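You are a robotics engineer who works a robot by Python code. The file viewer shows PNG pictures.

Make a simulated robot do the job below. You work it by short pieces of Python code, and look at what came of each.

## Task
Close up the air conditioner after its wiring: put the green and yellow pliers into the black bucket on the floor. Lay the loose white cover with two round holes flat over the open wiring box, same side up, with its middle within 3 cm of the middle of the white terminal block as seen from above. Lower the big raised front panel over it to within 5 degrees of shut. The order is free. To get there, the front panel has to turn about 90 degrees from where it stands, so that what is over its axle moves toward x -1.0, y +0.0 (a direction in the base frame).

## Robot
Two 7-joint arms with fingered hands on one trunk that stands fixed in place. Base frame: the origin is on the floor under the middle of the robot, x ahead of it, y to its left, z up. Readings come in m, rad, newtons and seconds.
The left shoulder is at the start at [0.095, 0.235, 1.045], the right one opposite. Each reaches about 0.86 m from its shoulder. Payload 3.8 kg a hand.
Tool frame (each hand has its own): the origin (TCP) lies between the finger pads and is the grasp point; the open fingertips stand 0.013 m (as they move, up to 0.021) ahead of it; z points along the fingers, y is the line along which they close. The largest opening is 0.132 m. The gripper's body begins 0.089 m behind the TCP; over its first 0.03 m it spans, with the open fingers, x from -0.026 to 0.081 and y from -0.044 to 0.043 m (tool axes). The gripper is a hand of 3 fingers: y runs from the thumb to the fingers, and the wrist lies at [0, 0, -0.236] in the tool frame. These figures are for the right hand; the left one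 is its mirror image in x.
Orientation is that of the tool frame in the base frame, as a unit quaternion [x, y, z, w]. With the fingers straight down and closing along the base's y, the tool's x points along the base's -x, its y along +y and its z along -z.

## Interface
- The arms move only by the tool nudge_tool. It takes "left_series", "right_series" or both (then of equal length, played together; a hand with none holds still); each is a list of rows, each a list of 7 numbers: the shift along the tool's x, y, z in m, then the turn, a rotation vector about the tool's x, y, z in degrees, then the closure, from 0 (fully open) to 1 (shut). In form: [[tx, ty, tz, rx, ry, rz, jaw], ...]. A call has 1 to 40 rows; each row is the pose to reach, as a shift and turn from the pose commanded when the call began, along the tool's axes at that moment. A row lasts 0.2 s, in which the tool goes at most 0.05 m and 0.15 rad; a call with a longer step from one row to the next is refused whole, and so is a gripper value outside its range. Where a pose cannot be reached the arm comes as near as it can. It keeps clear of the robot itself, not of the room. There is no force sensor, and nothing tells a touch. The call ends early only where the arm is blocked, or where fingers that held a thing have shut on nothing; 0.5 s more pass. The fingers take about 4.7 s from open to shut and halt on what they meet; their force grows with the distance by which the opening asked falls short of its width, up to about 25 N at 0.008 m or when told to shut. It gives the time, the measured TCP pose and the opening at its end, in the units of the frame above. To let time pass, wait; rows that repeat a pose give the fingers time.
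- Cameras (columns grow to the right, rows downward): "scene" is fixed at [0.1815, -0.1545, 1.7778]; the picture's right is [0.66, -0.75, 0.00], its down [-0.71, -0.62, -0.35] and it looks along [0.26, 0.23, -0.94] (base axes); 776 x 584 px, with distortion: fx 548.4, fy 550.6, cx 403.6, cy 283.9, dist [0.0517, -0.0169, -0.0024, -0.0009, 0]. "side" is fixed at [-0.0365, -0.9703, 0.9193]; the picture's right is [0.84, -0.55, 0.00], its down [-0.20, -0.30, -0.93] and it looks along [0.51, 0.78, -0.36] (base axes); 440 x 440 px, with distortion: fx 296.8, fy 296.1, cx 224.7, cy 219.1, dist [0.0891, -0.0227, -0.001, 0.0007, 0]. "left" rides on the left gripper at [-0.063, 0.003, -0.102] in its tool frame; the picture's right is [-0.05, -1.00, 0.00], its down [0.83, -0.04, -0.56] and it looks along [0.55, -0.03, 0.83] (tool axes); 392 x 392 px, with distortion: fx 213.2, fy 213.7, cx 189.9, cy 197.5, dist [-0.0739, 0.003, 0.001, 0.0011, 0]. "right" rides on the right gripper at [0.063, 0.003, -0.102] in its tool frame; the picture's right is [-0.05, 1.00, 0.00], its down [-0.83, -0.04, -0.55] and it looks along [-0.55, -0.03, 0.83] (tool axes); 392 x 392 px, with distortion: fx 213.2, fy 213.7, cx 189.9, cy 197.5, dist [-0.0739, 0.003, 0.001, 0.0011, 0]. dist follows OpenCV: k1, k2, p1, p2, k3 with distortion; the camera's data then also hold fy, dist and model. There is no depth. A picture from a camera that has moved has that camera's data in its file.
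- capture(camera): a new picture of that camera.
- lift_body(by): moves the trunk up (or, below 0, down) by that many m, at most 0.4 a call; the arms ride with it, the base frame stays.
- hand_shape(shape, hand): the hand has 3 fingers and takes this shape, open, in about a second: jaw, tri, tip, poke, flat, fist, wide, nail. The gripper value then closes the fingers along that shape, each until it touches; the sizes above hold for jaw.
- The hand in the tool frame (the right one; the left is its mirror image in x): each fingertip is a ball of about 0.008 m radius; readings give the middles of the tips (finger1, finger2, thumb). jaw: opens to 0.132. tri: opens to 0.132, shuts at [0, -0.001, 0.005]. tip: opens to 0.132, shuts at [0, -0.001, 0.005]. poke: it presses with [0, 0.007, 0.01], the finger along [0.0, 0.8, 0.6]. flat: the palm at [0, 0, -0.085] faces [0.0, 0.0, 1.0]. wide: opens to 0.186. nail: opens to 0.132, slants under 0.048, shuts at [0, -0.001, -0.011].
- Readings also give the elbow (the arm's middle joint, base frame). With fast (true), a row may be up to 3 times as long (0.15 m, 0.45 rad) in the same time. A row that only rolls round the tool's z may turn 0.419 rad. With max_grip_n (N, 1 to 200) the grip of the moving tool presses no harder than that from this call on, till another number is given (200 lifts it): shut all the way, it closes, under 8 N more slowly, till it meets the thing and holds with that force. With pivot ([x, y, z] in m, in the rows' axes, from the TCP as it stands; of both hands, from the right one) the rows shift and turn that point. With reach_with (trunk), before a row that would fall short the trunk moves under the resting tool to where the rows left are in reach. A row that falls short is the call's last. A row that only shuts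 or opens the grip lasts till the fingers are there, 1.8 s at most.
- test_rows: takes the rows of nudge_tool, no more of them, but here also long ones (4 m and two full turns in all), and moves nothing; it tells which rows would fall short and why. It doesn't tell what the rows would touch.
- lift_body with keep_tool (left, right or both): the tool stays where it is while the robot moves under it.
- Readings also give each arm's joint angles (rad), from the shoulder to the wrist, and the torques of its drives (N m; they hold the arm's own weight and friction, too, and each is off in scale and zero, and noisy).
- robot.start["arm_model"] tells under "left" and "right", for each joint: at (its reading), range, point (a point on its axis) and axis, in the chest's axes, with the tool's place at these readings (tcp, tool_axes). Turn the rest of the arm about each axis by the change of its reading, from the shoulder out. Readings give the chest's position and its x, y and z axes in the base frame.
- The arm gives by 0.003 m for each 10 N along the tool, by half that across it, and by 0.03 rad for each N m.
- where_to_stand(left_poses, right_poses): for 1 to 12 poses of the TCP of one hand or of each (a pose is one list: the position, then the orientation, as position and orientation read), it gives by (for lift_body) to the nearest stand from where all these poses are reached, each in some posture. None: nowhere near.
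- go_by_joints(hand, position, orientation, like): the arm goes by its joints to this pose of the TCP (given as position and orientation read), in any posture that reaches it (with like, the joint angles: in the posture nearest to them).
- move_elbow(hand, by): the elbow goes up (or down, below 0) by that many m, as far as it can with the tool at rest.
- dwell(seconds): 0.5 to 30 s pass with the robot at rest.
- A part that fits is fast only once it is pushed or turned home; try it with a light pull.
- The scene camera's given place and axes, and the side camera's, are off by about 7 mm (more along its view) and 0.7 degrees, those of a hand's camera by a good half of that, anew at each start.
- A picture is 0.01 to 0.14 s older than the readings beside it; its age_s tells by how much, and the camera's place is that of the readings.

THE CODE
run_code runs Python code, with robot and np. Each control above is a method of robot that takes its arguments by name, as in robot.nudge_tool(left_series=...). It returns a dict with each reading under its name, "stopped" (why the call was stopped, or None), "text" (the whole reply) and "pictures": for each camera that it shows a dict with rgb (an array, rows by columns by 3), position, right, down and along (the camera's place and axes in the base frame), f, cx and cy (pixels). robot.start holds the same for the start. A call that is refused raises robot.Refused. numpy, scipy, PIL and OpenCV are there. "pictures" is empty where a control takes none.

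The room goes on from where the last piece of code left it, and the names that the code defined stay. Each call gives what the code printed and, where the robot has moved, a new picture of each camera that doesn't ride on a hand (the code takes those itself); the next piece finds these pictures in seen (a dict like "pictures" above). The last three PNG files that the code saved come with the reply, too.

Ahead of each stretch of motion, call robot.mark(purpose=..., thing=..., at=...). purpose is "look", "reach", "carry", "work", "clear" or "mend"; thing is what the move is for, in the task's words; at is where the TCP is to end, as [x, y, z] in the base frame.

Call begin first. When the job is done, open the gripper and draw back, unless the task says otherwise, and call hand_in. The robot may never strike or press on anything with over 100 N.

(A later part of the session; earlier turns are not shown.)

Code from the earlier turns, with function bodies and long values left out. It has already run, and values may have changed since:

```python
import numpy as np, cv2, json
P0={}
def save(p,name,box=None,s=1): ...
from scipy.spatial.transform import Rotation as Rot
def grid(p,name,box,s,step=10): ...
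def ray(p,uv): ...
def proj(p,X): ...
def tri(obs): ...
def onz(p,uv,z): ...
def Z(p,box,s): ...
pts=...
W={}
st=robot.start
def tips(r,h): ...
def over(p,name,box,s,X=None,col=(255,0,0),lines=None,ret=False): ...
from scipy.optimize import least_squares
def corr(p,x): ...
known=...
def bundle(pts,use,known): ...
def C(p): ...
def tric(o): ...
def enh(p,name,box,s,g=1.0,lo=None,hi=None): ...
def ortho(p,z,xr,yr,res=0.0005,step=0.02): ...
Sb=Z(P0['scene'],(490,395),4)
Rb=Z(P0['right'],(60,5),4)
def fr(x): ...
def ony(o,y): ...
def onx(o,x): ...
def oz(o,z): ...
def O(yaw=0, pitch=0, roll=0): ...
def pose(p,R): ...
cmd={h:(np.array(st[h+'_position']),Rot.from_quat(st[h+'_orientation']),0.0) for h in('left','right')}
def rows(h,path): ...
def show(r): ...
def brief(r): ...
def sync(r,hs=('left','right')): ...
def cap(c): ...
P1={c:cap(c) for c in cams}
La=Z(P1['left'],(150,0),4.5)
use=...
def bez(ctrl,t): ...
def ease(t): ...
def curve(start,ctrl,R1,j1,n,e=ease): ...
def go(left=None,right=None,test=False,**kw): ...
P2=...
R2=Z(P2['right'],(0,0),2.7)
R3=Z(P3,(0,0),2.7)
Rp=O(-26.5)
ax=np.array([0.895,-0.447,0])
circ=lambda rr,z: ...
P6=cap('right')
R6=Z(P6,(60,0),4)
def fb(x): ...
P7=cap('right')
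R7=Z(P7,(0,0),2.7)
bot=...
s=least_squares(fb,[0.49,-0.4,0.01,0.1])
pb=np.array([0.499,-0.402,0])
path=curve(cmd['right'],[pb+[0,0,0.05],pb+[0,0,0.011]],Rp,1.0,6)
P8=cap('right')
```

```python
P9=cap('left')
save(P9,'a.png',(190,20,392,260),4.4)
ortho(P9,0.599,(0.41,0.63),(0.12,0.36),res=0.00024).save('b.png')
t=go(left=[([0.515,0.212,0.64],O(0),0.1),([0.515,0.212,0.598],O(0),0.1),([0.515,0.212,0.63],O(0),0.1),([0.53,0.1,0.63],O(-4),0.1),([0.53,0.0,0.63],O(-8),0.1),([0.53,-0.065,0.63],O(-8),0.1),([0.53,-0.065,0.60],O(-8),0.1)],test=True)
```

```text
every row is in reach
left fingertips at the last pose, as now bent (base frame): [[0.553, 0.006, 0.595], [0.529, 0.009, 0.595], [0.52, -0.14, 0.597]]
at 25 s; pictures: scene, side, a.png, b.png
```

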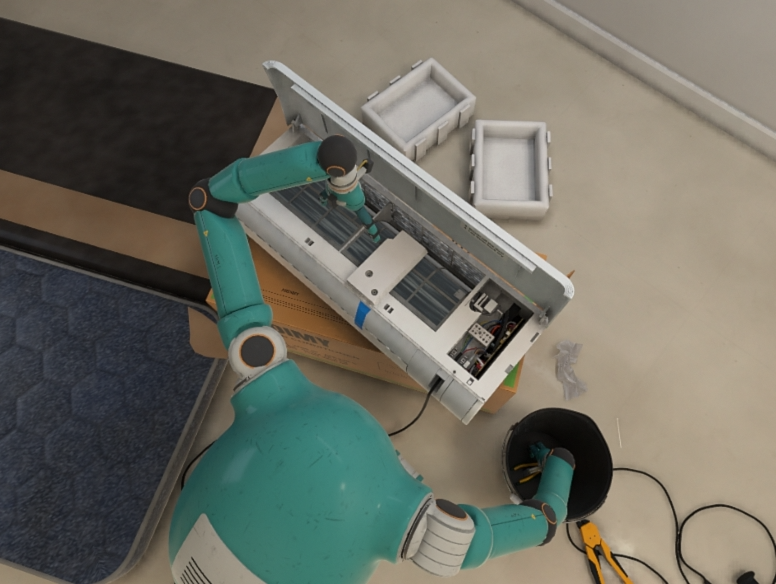

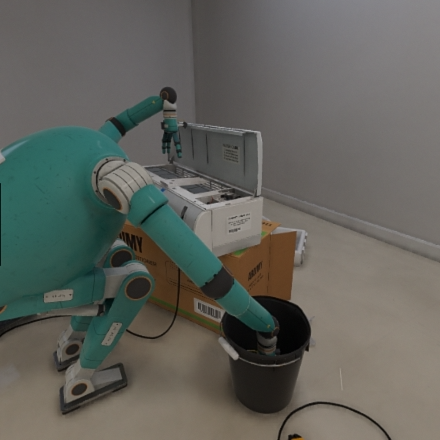

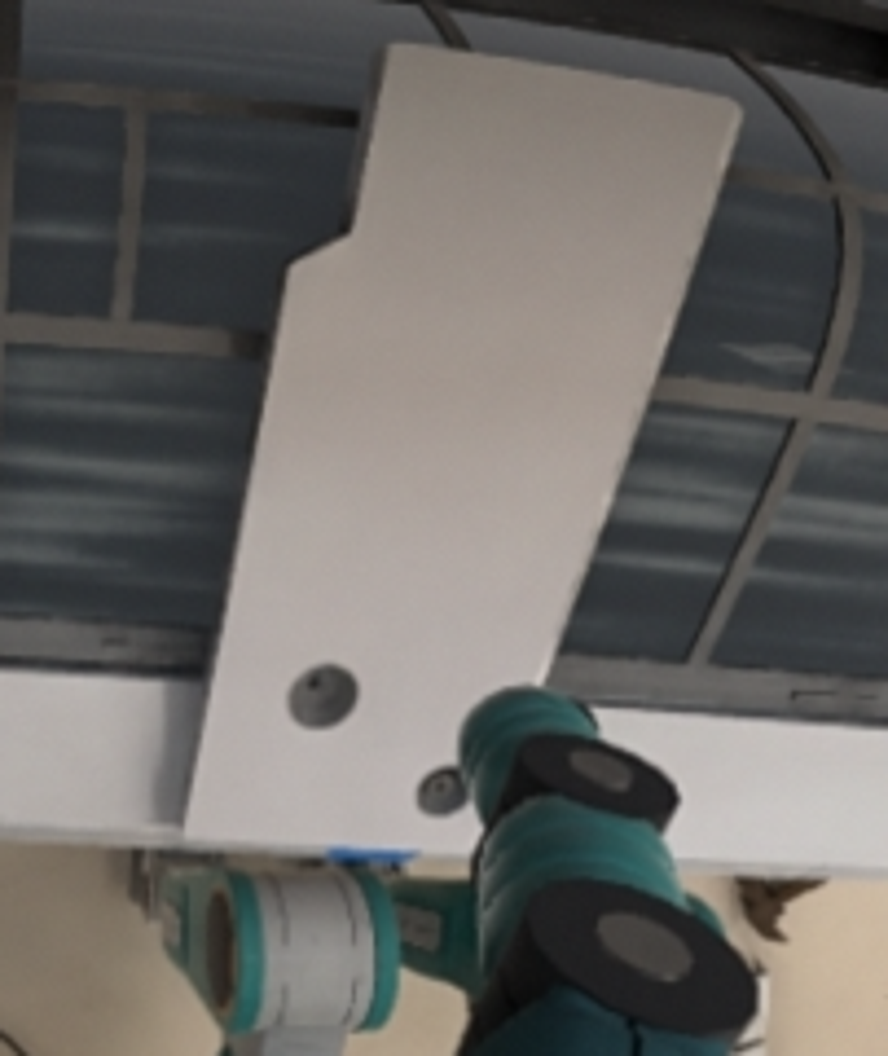

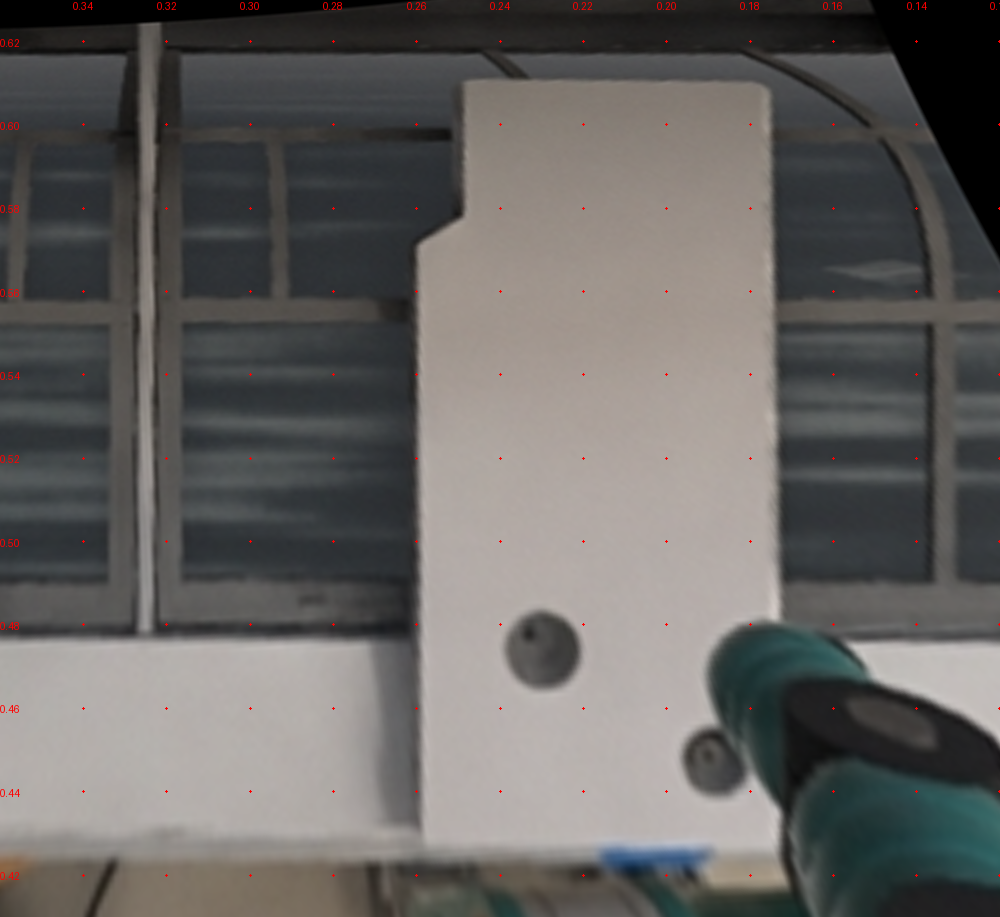

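```python
robot.mark(purpose='clear',thing='green and yellow pliers',at=[0.499,-0.402,0.36])
r=go(right=curve(cmd['right'],[pb+[0,0,0.36]],Rp,0.54,12))
robot.mark(purpose='reach',thing='white cover with two round holes',at=[0.505,0.212,0.597])
path=curve(cmd['left'],[[0.505,0.215,0.69],[0.505,0.212,0.635]],O(0),0.17,8)
r=go(left=path)
P10=cap('left')
over(C(P10),'a.png',(0,0,392,392),2.7,tips(r,'left'))
ortho(P10,0.597,(0.41,0.63),(0.10,0.34),res=0.00024).save('b.png')
```

```text
right err [0.0002 0.0021 0.0025] [0.0263 0.1115 0.3221]
t 27.7 stopped None
left [0.5191, 0.3173, 0.7049] [-0.001, 1.0, 0.0, -0.001] open 0.1318 jaw tips [[-0.0125, 0.0737, 0.0048], [0.0117, 0.0739, 0.0045], [-0.0002, -0.0749, 0.0036]] 
  q [2.302, 1.648, -0.88, 1.888, -1.211, 2.009, -0.677] tau [9.92, 2.95, 7.2, -2.1, -0.01, 0.11, 0.01] elbow [0.3308, 0.5058, 0.808]
right [0.4992, -0.3999, 0.3625] [0.232, 0.973, 0.0, -0.001] open 0.0603 nail tips [[0.0125, 0.038, -0.0027], [-0.0113, 0.0381, -0.0009], [0.0, -0.0388, -0.0035]] 
  q [1.21, 1.733, -0.81, 1.96, 1.461, -1.122, -0.435] tau [9.77, 12.74, 4.45, 0.04, 0.29, -0.2, 0.22] elbow [0.2708, -0.5439, 0.7309]
chest [0.1237, -0.0002, 0.7396] [0.6789, 0.0, -0.7342] [-0.042, 0.44]
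left err [ 0.0005 -0.0002 -0.0012] [ 0.      0.1146 -0.1146]
t 29.8 stopped None
left [0.5055, 0.2118, 0.6338] [-0.001, 1.0, 0.0, -0.001] open 0.1078 jaw tips [[-0.0124, 0.061, 0.0065], [0.012, 0.0611, 0.0065], [-0.0007, -0.0621, 0.0048]] 
  q [2.311, 1.461, -1.03, 2.101, -1.258, 1.806, -0.342] tau [10.49, 3.23, 7.01, -2.16, -0.09, -0.04, -0.02] elbow [0.3813, 0.4695, 0.789]
right [0.4994, -0.4001, 0.3622] [0.232, 0.973, 0.0, -0.001] open 0.0603 nail tips [[0.0125, 0.038, -0.0027], [-0.0113, 0.0381, -0.0009], [0.0, -0.0388, -0.0035]] 
  q [1.21, 1.731, -0.81, 1.957, 1.459, -1.122, -0.436] tau [9.46, 12.95, 4.6, 0.21, 0.24, -0.15, 0.24] elbow [0.2733, -0.5413, 0.7284]
chest [0.1236, -0.0002, 0.74] [0.679, 0.0, -0.7341] [-0.042, 0.44]
at 30 s; pictures: scene, side, a.png, b.png
```

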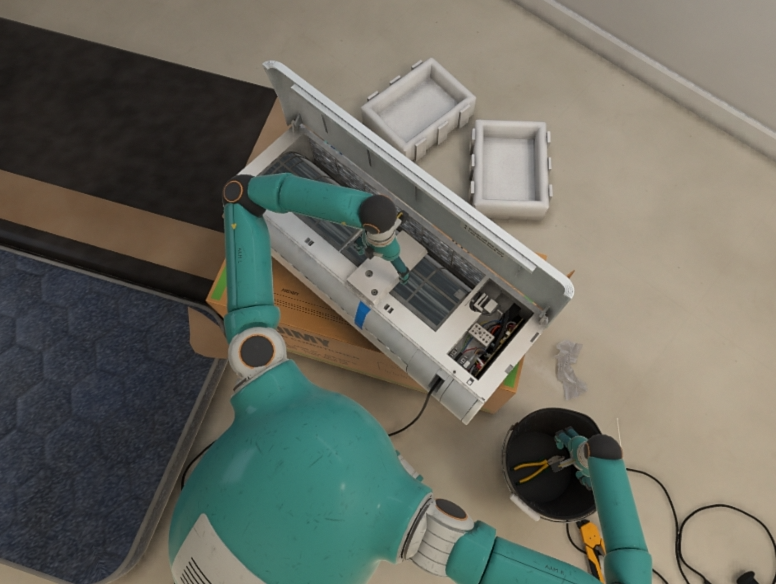

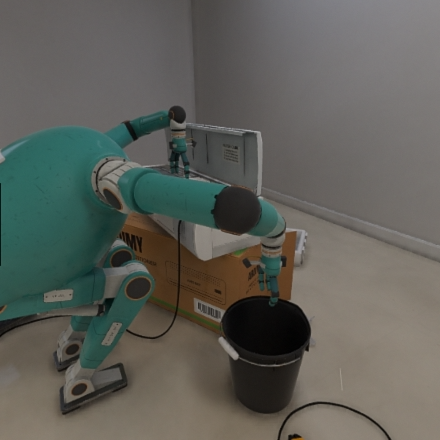

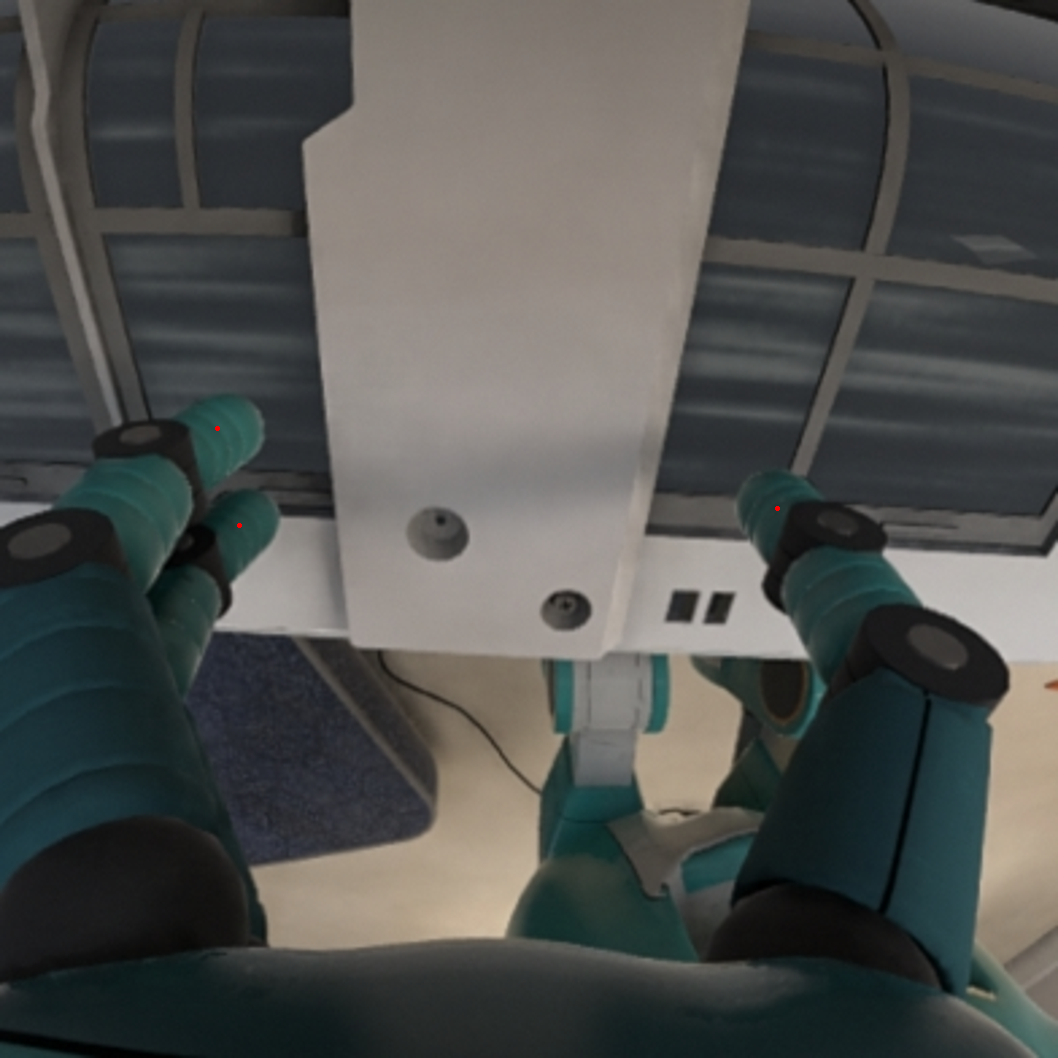

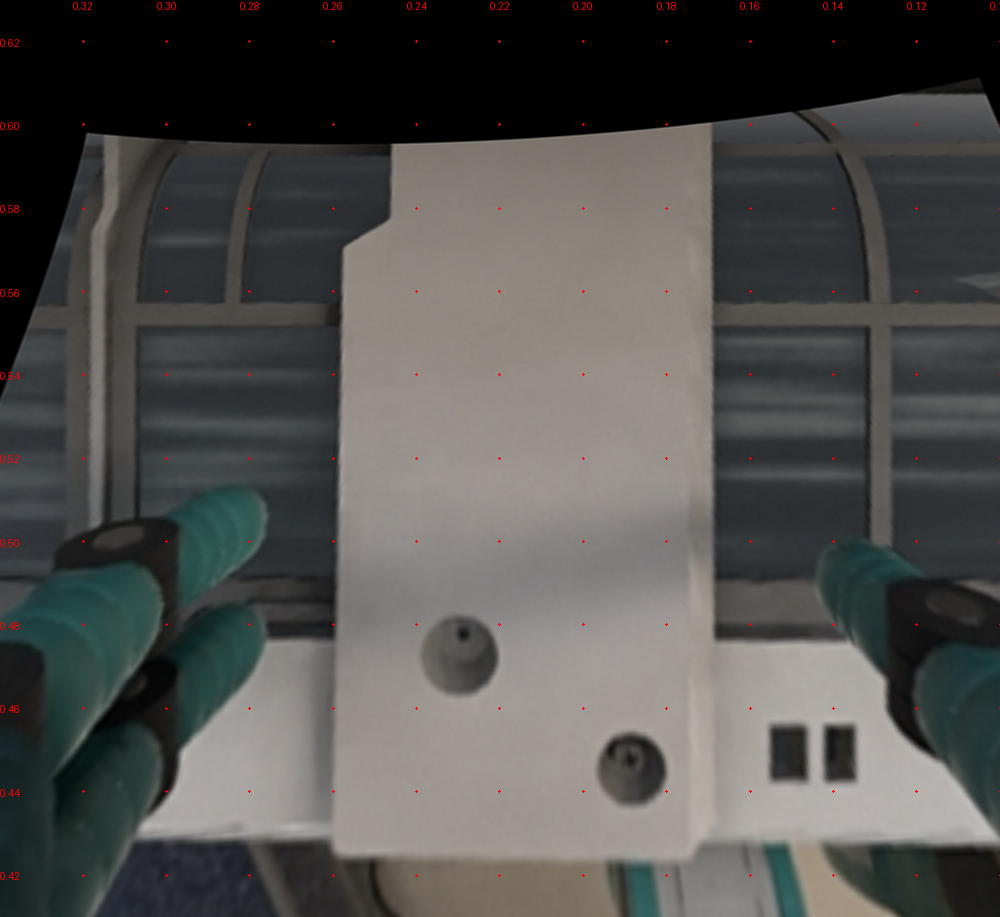

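```python
Rc=O(0,0,2.5);pc=np.array([0.505,0.2125,0.599])
path=curve(cmd['left'],[pc],Rc,0.21,5)
r=go(left=path)
Pa=cap('left')
r=go(left=[(pc,Rc,1.0)],max_grip_n=8)
P11=cap('left')
over(C(Pa),'a.png',(0,0,392,392),2.7)
over(C(P11),'b.png',(0,0,392,392),2.7,tips(r,'left'))
print(tips(r,'left'))
```

```text
left err [ 0.0006 -0.0019  0.0025] [ 0.6667  0.0025 -0.1146]
t 31.2 stopped None
left [0.5056, 0.2106, 0.6015] [-0.001, 1.0, 0.016, 0.0] open 0.1038 jaw tips [[-0.0121, 0.0599, 0.0052], [0.0116, 0.0601, 0.0054], [-0.0008, -0.0608, 0.0038]] 
  q [2.248, 1.449, -1.058, 2.142, -1.332, 1.77, -0.321] tau [9.9, 3.47, 5.95, -1.07, -0.09, 0.02, -0.01] elbow [0.3841, 0.4735, 0.7838]
right [0.4994, -0.4, 0.3623] [0.232, 0.973, 0.0, -0.001] open 0.0603 nail tips [[0.0125, 0.038, -0.0027], [-0.0113, 0.0381, -0.0009], [0.0, -0.0388, -0.0035]] 
  q [1.21, 1.731, -0.81, 1.957, 1.459, -1.122, -0.436] tau [9.29, 12.79, 4.57, 0.35, 0.24, -0.12, 0.24] elbow [0.2733, -0.5413, 0.7284]
chest [0.124, -0.0002, 0.7403] [0.6792, 0.0, -0.734] [-0.042, 0.44]
left err [ 0.0006 -0.0021  0.0024] [ 0.6667  0.0025 -0.1146]
t 32.7 stopped None
left [0.5056, 0.2104, 0.6014] [-0.001, 1.0, 0.016, 0.0] open 0.0827 jaw tips [[-0.0124, 0.0479, 0.0053], [0.0119, 0.0482, 0.0057], [0.0008, -0.0534, 0.0045]] 
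  q [2.248, 1.449, -1.058, 2.142, -1.332, 1.768, -0.319] tau [10.07, 3.1, 5.95, -1.39, -0.15, 0.36, 0.03] elbow [0.3859, 0.4708, 0.7814]
right [0.4994, -0.4, 0.3623] [0.232, 0.973, 0.0, -0.001] open 0.0603 nail tips [[0.0125, 0.038, -0.0027], [-0.0113, 0.0381, -0.0009], [0.0, -0.0388, -0.0035]] 
  q [1.21, 1.731, -0.81, 1.957, 1.459, -1.122, -0.436] tau [9.43, 13.1, 4.58, 0.38, 0.23, -0.15, 0.25] elbow [0.2733, -0.5413, 0.7284]
chest [0.124, -0.0002, 0.7402] [0.6792, 0.0, -0.734] [-0.042, 0.44]
[[0.5179 0.2585 0.5976]
 [0.4936 0.2587 0.5972]
 [0.5049 0.1572 0.5952]]
at 33 s; pictures: scene, side, a.png, b.png
```

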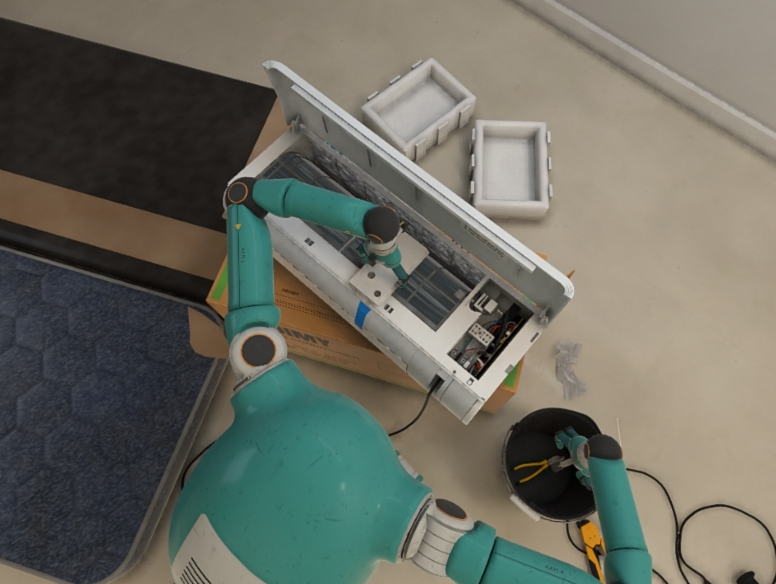

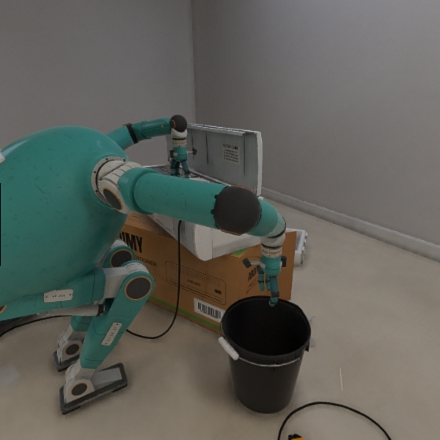

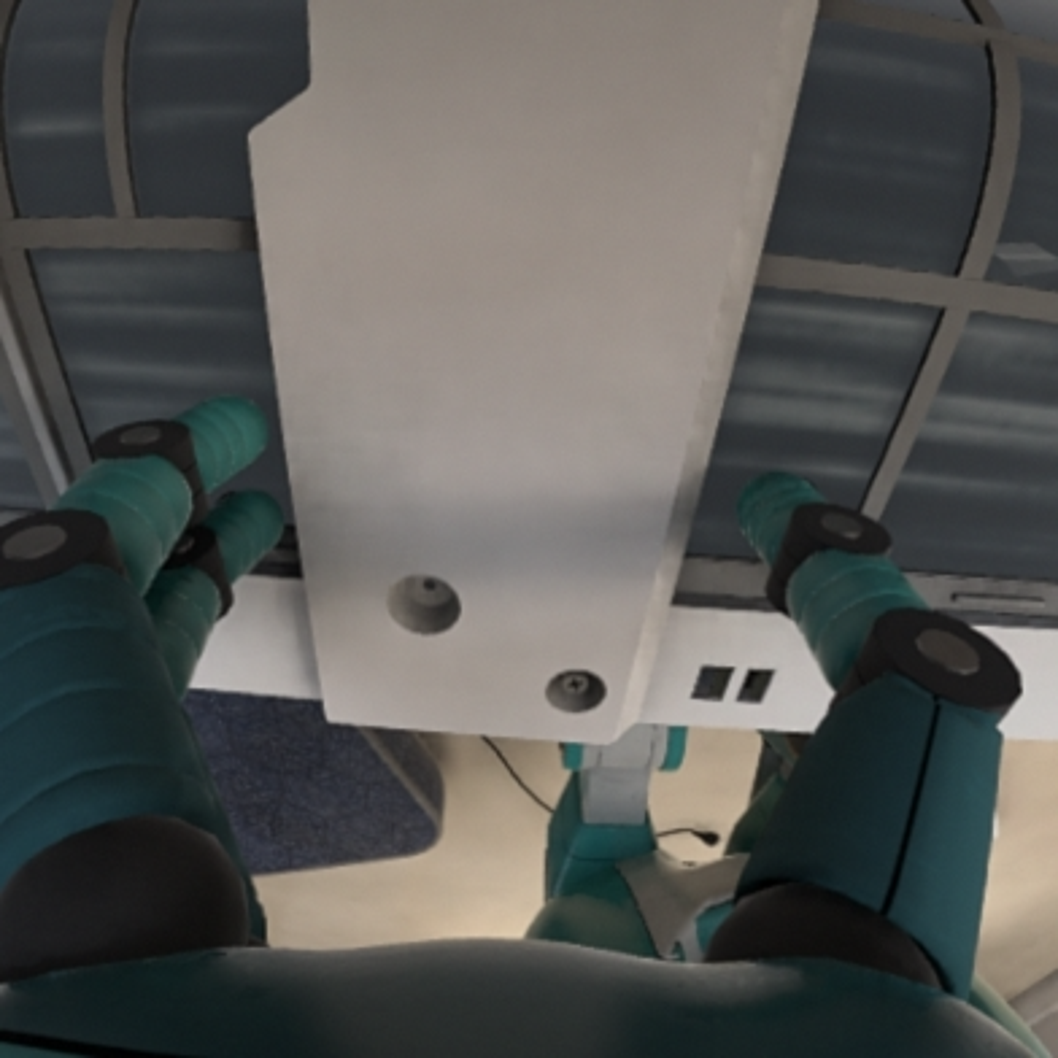

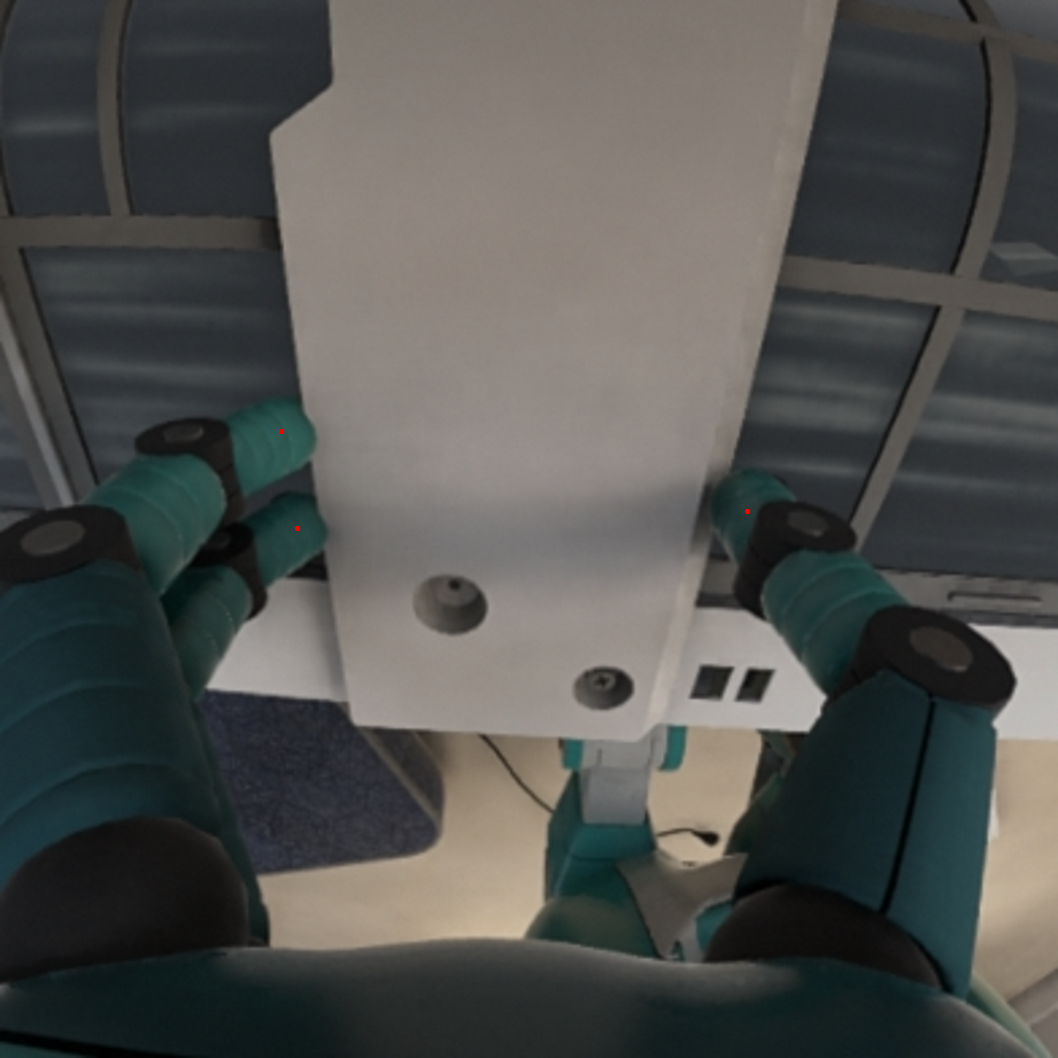

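```python
robot.mark(purpose='carry',thing='white cover with two round holes',at=[0.52,-0.062,0.605])
r=go(left=[(pc+[0,0,dz],Rc,1.0) for dz in (0.003,0.008,0.015,0.023,0.03)])
P12=cap('left')
over(C(P12),'b.png',(0,0,392,392),2.7,tips(r,'left'))
print(tips(r,'left'))
```

```text
left err [ 0.0004 -0.0008 -0.0005] [ 0.4376  0.0025 -0.1145]
time: 34.1
left_position: [0.5054, 0.2117, 0.6285]
left_orientation: [-0.001, 1.0, 0.018, 0.0]
left_opening: 0.057
left_shape: jaw
left_fingertips: [[-0.0114, 0.0343, 0.0057], [0.0124, 0.0353, 0.005], [0.0006, -0.0395, 0.0033]]
left_joint angles: [2.313, 1.44, -1.051, 2.11, -1.283, 1.82, -0.319]
left_joint torques: [11.79, 2.45, 6.84, -2.07, -0.04, 0.19, 0.04]
left_elbow: [0.3865, 0.4671, 0.7931]
right_position: [0.4994, -0.4, 0.3622]
right_orientation: [0.232, 0.973, 0.0, -0.001]
right_opening: 0.0603
right_shape: nail
right_fingertips: [[0.0125, 0.038, -0.0027], [-0.0113, 0.0381, -0.0009], [
t 34.1 stopped stopped in row 5 (left hand): the held thing left the tool; the commanded pose is now the measured one
left [0.5054, 0.2117, 0.6285] [-0.001, 1.0, 0.018, 0.0] open 0.057 jaw tips [[-0.0114, 0.0343, 0.0057], [0.0124, 0.0353, 0.005], [0.0006, -0.0395, 0.0033]] 
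  q [2.313, 1.44, -1.051, 2.11, -1.283, 1.82, -0.319] tau [11.79, 2.45, 6.84, -2.07, -0.04, 0.19, 0.04] elbow [0.3865, 0.4671, 0.7931]
right [0.4994, -0.4, 0.3622] [0.232, 0.973, 0.0, -0.001] open 0.0603 nail tips [[0.0125, 0.038, -0.0027], [-0.0113, 0.0381, -0.0009], [0.0, -0.0388, -0.0035]] 
  q [1.208, 1.724, -0.813, 1.953, 1.456, -1.122, -0.436] tau [9.47, 13.65, 4.46, 0.46, 0.27, -0.11, 0.26] elbow [0.2733, -0.5413, 0.7284]
chest [0.1243, -0.001, 0.742] [0.6798, 0.0, -0.7334] [-0.045, 0.437]
[[0.5167 0.2462 0.624 ]
 [0.4929 0.2471 0.6248]
 [0.5049 0.1723 0.6238]]
at 34 s; pictures: scene, side, b.png
```

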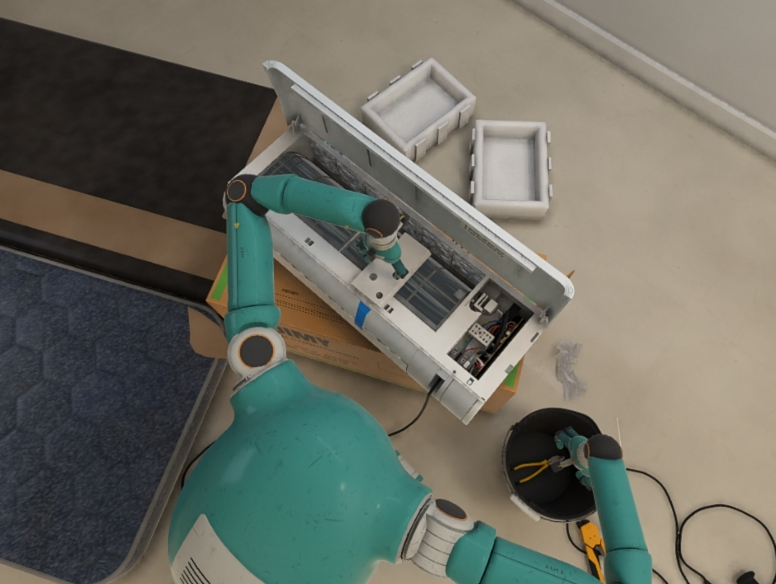

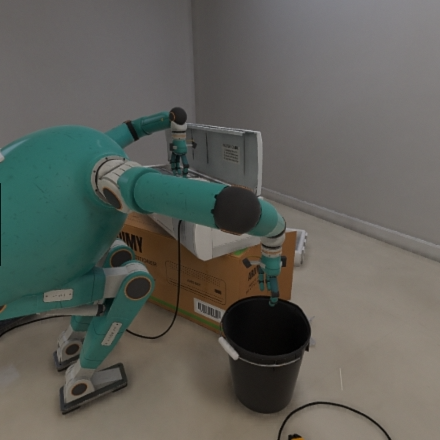

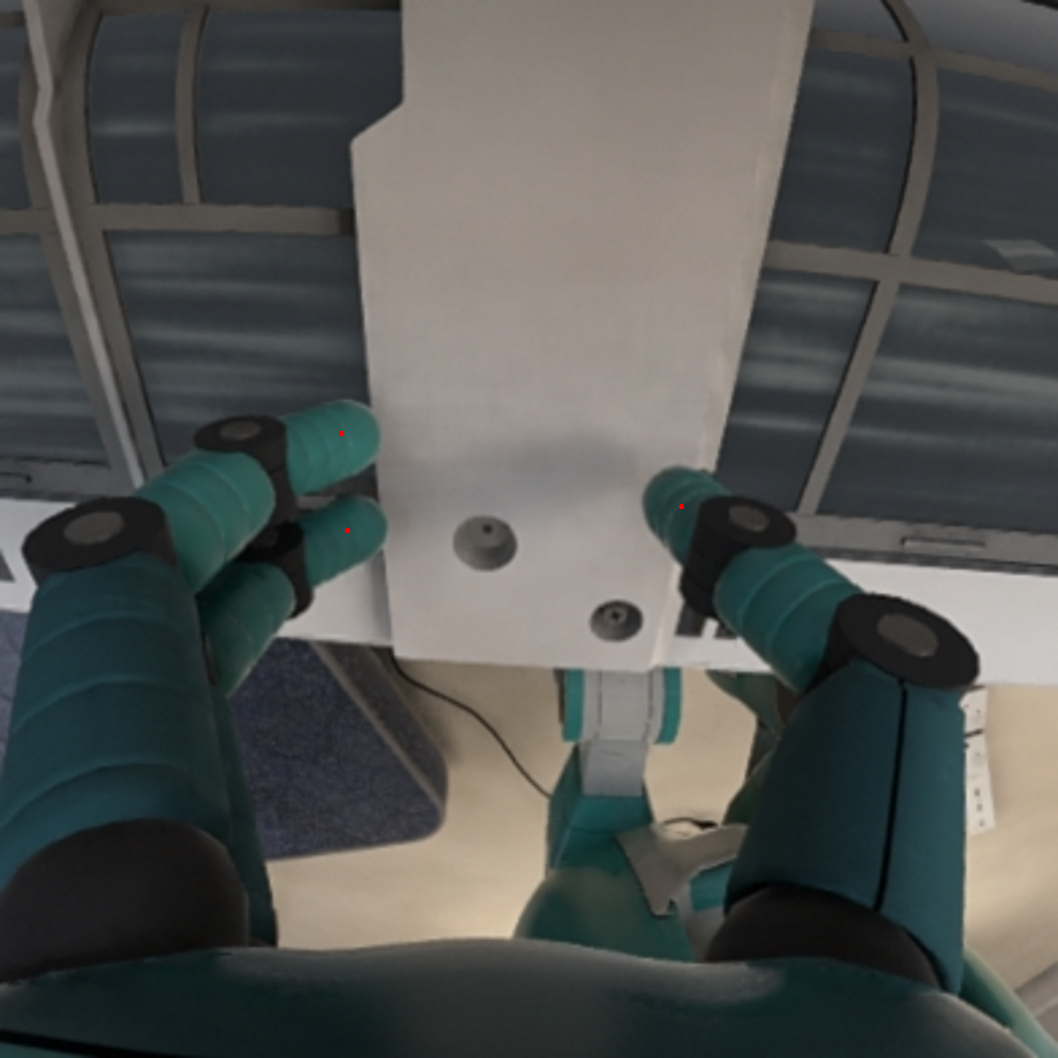

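```python
L10=Z(P10,(0,0),2.7);Lb=Z(Pa,(0,0),2.7);L12=Z(P12,(0,0),2.7);L9=Z(P9,(190,20),4.4)
pts['slot1']+=[L10(682,606),Lb(712,682)];pts['slot2']+=[L10(718,608),Lb(756,685)]
pts['hole1']+=[L10(566,610),Lb(575,691)];pts['hole2']+=[L10(437,533),Lb(423,604),L9(323,695)]
pts['notch_o']=[La(387,333),L9(288,263),L10(302,142),Lb(248,131)]
pts['notch_i']=[La(429,311),L9(352,233),L10(353,105),Lb(310,88)]
pts['cov_nl']+=[L9(183,838),L10(349,645),Lb(326,721)]
pts['grid1']=[L9(810,405),L10(870,267),Lb(964,293),L12(894,267),R2(668,420),La(795,439)]
pts['filt_nr']+=[R2(213,340),R3(62,432),L10(1048,556)]
use+=['notch_o','notch_i','cov_nl']
CC,s=bundle(pts,use,known);print(CC,s.cost)
for k in use:
    X,e=tric(pts[k]);W[k]=X;print(k,X,np.abs(np.array(e)).max())
for k,q in {'notch_o':(351,140),'notch_i':(403,103),'cov_nl':(395,656),'hole1':(615,620),'hole2':(484,543)}.items(): print(k,'now',oz(L12(*q),W[k][2]))
print('nr',oz(L12(648,671),W['cov_nl'][2]))
print('front edge',oz(L12(330,641),0.591),oz(L12(760,672),0.591))
```

```text
{'scene': array([-0.0024, -0.0049, -0.0127, -0.0019, -0.0104,  0.0015]), 'side': array([-0.0003,  0.001 , -0.0086, -0.0074,  0.0013, -0.0024]), 'left': array([ 0.0047,  0.0016, -0.0027,  0.0038, -0.0004, -0.0043]), 'right': array([ 0.0051, -0.0012,  0.0009,  0.0035, -0.0016, -0.0046])} 42.45566472633031
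screw [ 0.428  -0.0664  0.5906] 0.4
box_nr [ 0.4483 -0.1178  0.5892] 0.5
box_nl [ 0.4485 -0.0281  0.5897] 0.9
filt_nr [0.4707 0.0229 0.5885] 1.4
term [ 0.5374 -0.0585  0.5783] 0.1
slotR [ 0.5121 -0.1534  0.5895] 0.3
hole1 [0.4472 0.1887 0.5989] 0.4
hole2 [0.4732 0.2297 0.5983] 0.9
slot1 [0.4419 0.1468 0.5878] 0.3
slot2 [0.4419 0.134  0.5883] 0.5
box_fr [ 0.6514 -0.1177  0.5896] 0.4
box_fl [0.6521 0.0127 0.5872] 0.3
grid1 [0.5529 0.1202 0.5841] 1.1
motor [ 0.6031 -0.0328  0.5823] 0.4
pl_h1 [0.4396 0.1015 0.5945] 0.2
pl_h2 [0.4598 0.139  0.5944] 0.2
rib_in_top [ 0.6269 -0.0725  0.8169] 0.1
rib_in_bot [ 0.6267 -0.0725  0.8085] 0.5
notch_o [0.571  0.2584 0.5938] 0.6
notch_i [0.5778 0.2468 0.5942] 0.6
cov_nl [0.4276 0.2586 0.5996] 1.6
notch_o now [0.5702 0.2483 0.5938]
notch_i now [0.5773 0.2369 0.5942]
cov_nl now [0.4264 0.2448 0.5996]
hole1 now [0.4484 0.175  0.5989]
hole2 now [0.4733 0.2166 0.5983]
nr [0.4279 0.1608 0.5996]
front edge [0.4223 0.2699 0.591 ] [0.422  0.1185 0.591 ]
at 34 s; pictures: none, as the robot has not moved
```

```python
robot.mark(purpose='mend',thing='white cover with two round holes',at=[0.495,0.2165,0.595])
cmd['left']=(cmd['left'][0],cmd['left'][1],0.0)
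a=np.radians(20);u=np.array([np.cos(a),np.sin(a),0]);v=np.array([-np.sin(a),np.cos(a),0])
def Od(yaw,tilt): return O(yaw)*Rot.from_euler('x',-tilt,degrees=True)
Rd=Od(110,2.0);print(Rd.apply([0,1,0]))
path=curve(cmd['left'],[[0.495,0.2165,0.622]],Rd,0.05,22)
t=go(left=path+[([0.495,0.2165,0.595],Rd,0.05),([0.50,0.2,0.63],Rd,0.05),([0.515,-0.05,0.63],Od(100,0),0.05),([0.515,-0.05,0.595],Od(100,0),0.05)],test=True)
r=robot.hand_shape(shape='wide',hand='left');brief(r)
```

```text
[-0.9391 -0.3418  0.0349]
every row is in reach
left fingertips at the last pose, as now bent (base frame): [[0.479, -0.045, 0.59], [0.483, -0.068, 0.59], [0.552, -0.044, 0.591]]
t 35.0 stopped None
left [0.5053, 0.2118, 0.6284] [-0.001, 1.0, 0.018, 0.0] open 0.155 wide tips [[-0.0116, 0.0989, -0.0097], [0.0122, 0.0991, -0.0101], [-0.0001, -0.0992, -0.0113]] 
  q [2.313, 1.44, -1.051, 2.11, -1.283, 1.822, -0.319] tau [11.56, 2.94, 7.08, -1.98, -0.1, 0.13, -0.02] elbow [0.3865, 0.4671, 0.7931]
right [0.4994, -0.4001, 0.3623] [0.232, 0.973, 0.0, -0.001] open 0.0603 nail tips [[0.0125, 0.038, -0.0027], [-0.0113, 0.0381, -0.0009], [0.0, -0.0388, -0.0035]] 
  q [1.208, 1.726, -0.812, 1.953, 1.456, -1.122, -0.436] tau [9.24, 13.14, 4.64, 0.2, 0.27, -0.11, 0.23] elbow [0.2733, -0.5413, 0.7284]
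chest [0.1243, -0.001, 0.742] [0.6798, 0.0, -0.7334] [-0.045, 0.437]
at 35 s; pictures: scene, side
```

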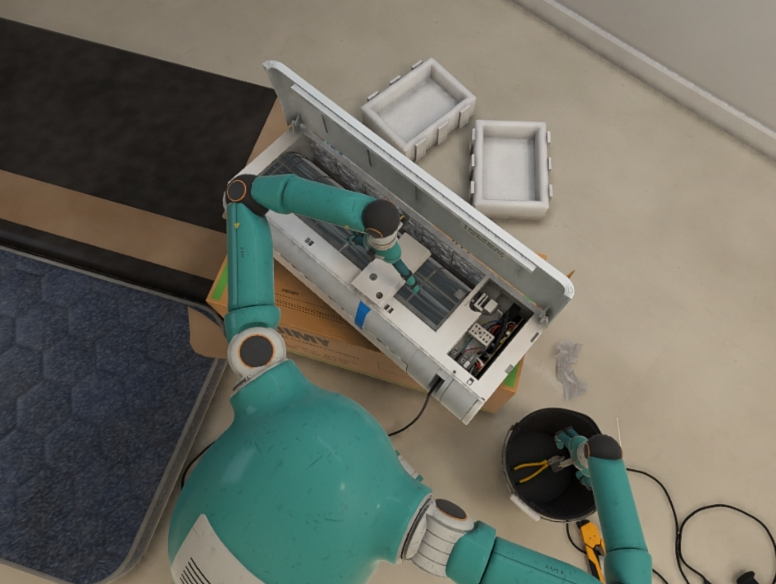

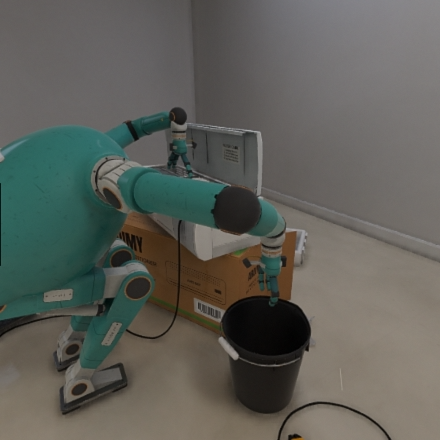

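```python
def trap(t,a=0.18):
    vm=1/(1-a)
    return vm*t*t/(2*a) if t<a else (1-vm*(1-t)**2/(2*a) if t>1-a else vm*(t-a/2))
path=curve(cmd['left'],[[0.495,0.2165,0.615]],Rd,0.05,17,e=trap)
r=go(left=path)
P13=cap('left')
tp=tips(r,'left');print(tp)
over(C(P13),'a.png',(0,0,392,392),2.7,np.vstack([tp,tp*[1,1,0]+[0,0,0.595]]))
ortho(P13,0.595,(0.39,0.63),(0.10,0.34),res=0.00024).save('b.png')
```

```text
left err [-0.0007 -0.0003 -0.0005] [-0.1969 -0.1369 -0.2061]
t 39.0 stopped None
left [0.4943, 0.2162, 0.6145] [0.82, -0.572, -0.012, 0.015] open 0.1772 wide tips [[-0.0111, 0.097, -0.0083], [0.0126, 0.0968, -0.0082], [-0.0001, -0.0973, -0.0123]] 
  q [2.36, 1.517, -1.166, 2.14, -1.236, 1.716, 1.553] tau [10.57, 2.64, 6.76, -1.35, -0.03, 0.02, -0.08] elbow [0.3672, 0.483, 0.8037]
right [0.4994, -0.4001, 0.3622] [0.232, 0.973, 0.0, -0.001] open 0.0603 nail tips [[0.0125, 0.038, -0.0027], [-0.0113, 0.0381, -0.0009], [0.0, -0.0388, -0.0035]] 
  q [1.208, 1.728, -0.812, 1.955, 1.457, -1.122, -0.436] tau [9.2, 12.8, 4.62, 0.26, 0.26, -0.12, 0.23] elbow [0.2733, -0.5413, 0.7284]
chest [0.1233, -0.0004, 0.7408] [0.6795, 0.0, -0.7337] [-0.045, 0.437]
[[0.3998 0.1932 0.6265]
 [0.4082 0.1711 0.6264]
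 [0.586  0.25   0.6231]]
at 39 s; pictures: scene, side, a.png, b.png
```

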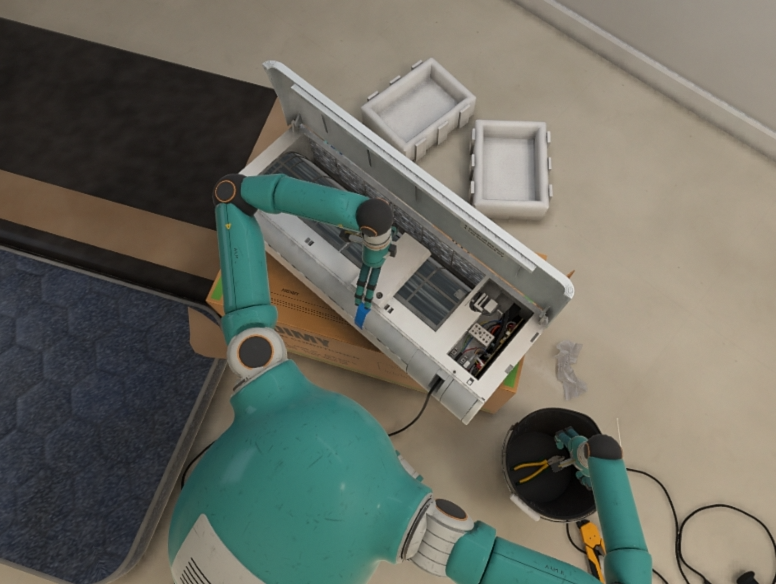

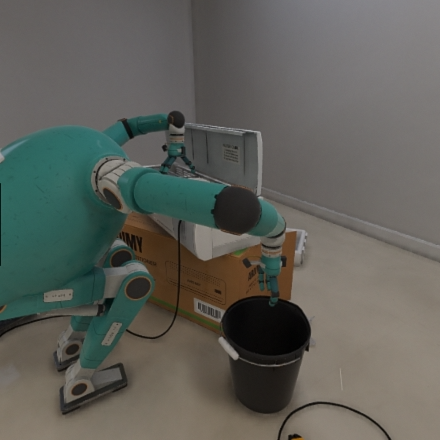

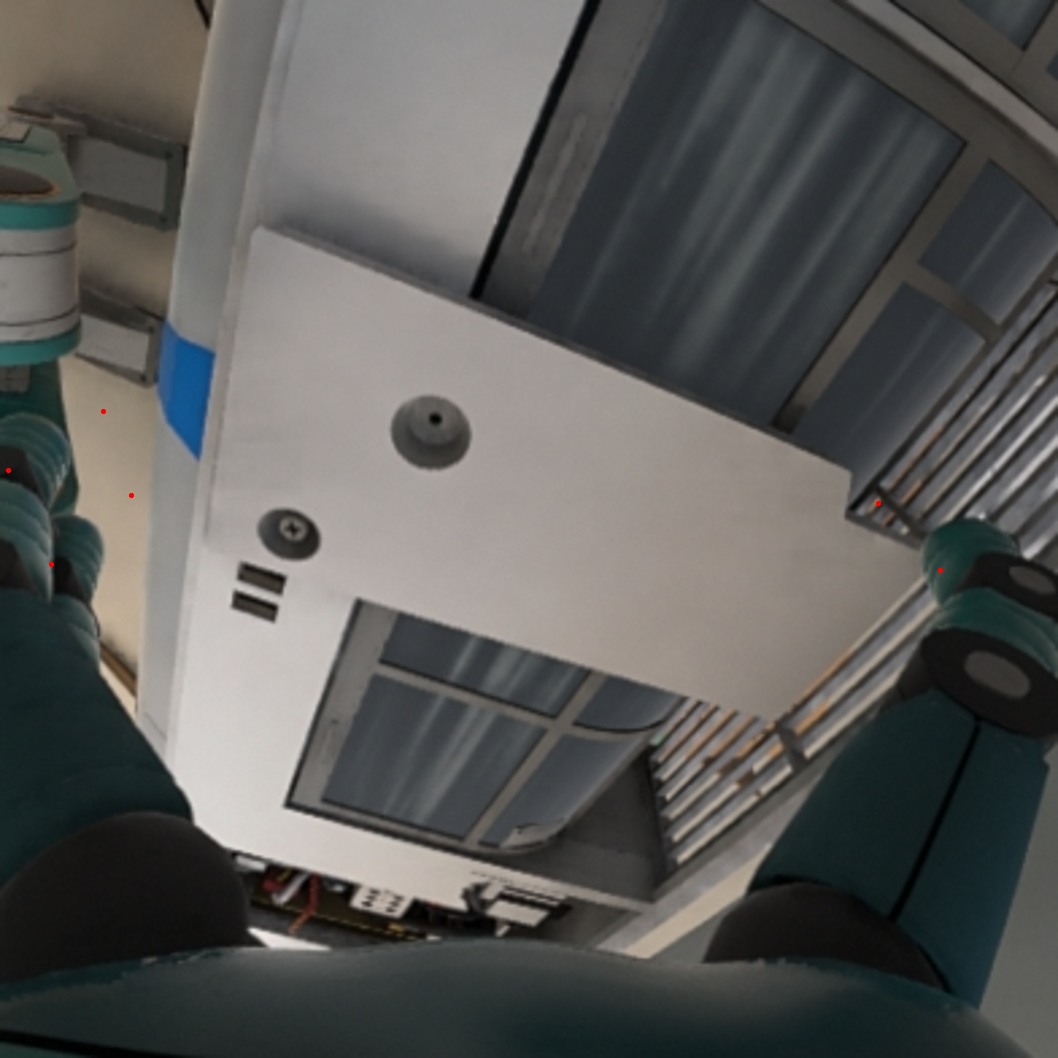

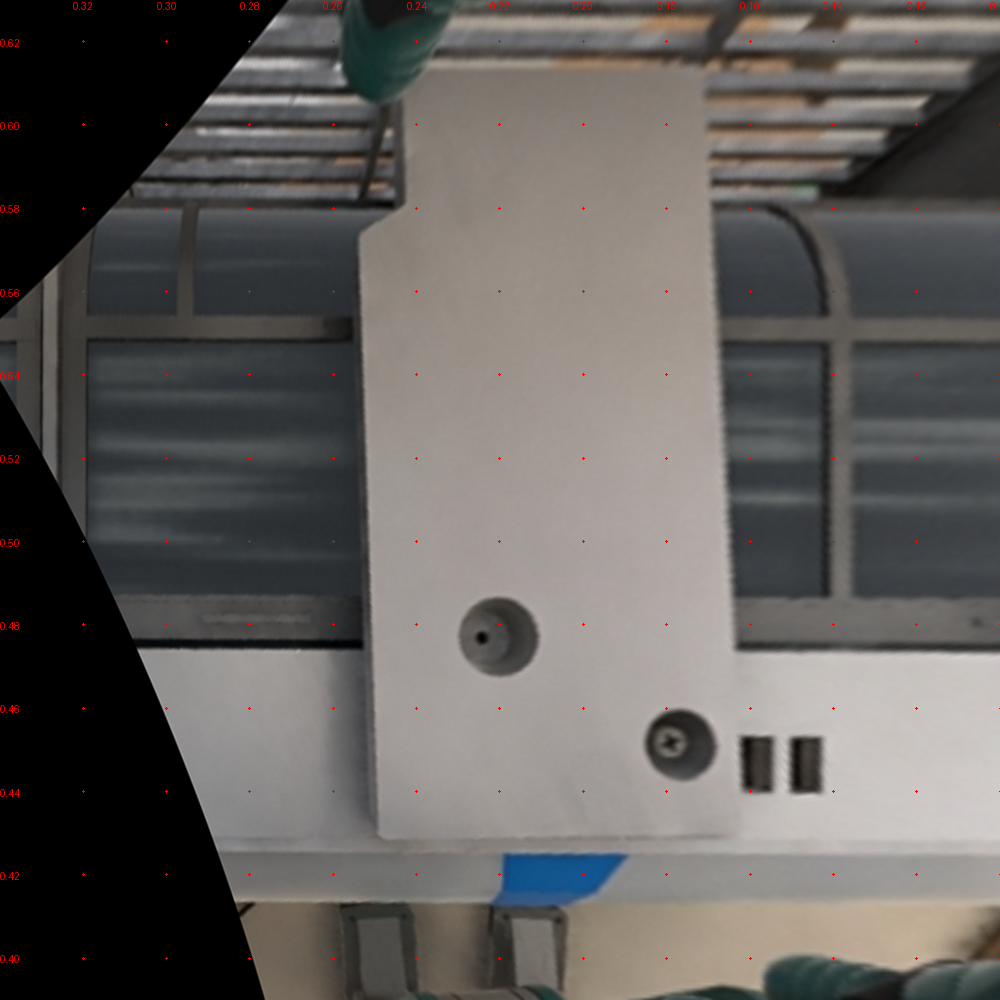

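```python
rr=robot.capture(camera='left');p=rr['pictures']['left'];p['cam']='left'
print([k for k in rr.keys()])
Rm=Rot.from_quat(r['left_orientation'])
for q in (P13,p):
    print(q['position'],Rm.inv().apply(q['position']-np.array(r['left_position'])),Rm.inv().apply(q['right']),Rm.inv().apply(q['along']))
for q,pos,ori in((P12,[0.5054, 0.2117, 0.6285],[-0.001, 1.0, 0.018, 0.0]),(P10,[0.5055, 0.2118, 0.6338],[-0.001, 1.0, 0.0, -0.001]),(Pa,[0.5056, 0.2106, 0.6015],[-0.001, 1.0, 0.016, 0.0]),(P0['left'],st['left_position'],st['left_orientation']),(P1['left'],[0.5202, 0.3168, 0.8059],[0.0, 1.0, 0.001, 0.0]),
   (P0['right'],st['right_position'],st['right_orientation']),(P2['right'],[0.5294, 0.0784, 0.6436],[0.226, 0.974, -0.001, 0.001]),(P7,[0.4997, -0.4074, 0.0787],[0.231, 0.973, 0.001, 0.0])):
    Rm=Rot.from_quat(ori);print(Rm.inv().apply(q['position']-np.array(pos)),Rm.inv().apply(q['right']),Rm.inv().apply(q['along']))
```

```text
['stopped', 'text', 'taken', 'pictures']
[0.4741 0.2783 0.7179] [-0.0655  0.0015 -0.1033] [-0.0519 -0.9986  0.0007] [ 0.5536 -0.0283  0.8323]
[0.4741 0.2783 0.7179] [-0.0655  0.0015 -0.1033] [-0.0519 -0.9986  0.0007] [ 0.5536 -0.0283  0.8323]
[-0.0607  0.0044 -0.1032] [-0.0527 -0.9987  0.0029] [ 0.552  -0.0267  0.8334]
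[-0.0621  0.0046 -0.1025] [-0.0518 -0.9987  0.0005] [ 0.5536 -0.0283  0.8324]
[-0.0615  0.0059 -0.102 ] [-0.0519 -0.9987  0.002 ] [ 0.5542 -0.0272  0.8318]
[-0.0623  0.0064 -0.1041] [-0.0517 -0.9987 -0.0004] [ 0.5544 -0.029   0.8317]
[-0.0614  0.0061 -0.1029] [-0.0519 -0.9987 -0.0008] [ 0.5555 -0.0297  0.8309]
[ 0.0627  0.004  -0.0998] [-0.0512  0.9987 -0.0008] [-0.5536 -0.0277  0.8323]
[ 0.0633  0.0019 -0.1001] [-0.0524  0.9986  0.    ] [-0.5546 -0.0292  0.8317]
[ 0.0636  0.002  -0.1012] [-0.0534  0.9985  0.0017] [-0.5553 -0.0312  0.8311]
at 39 s; pictures: none, as the robot has not moved
```

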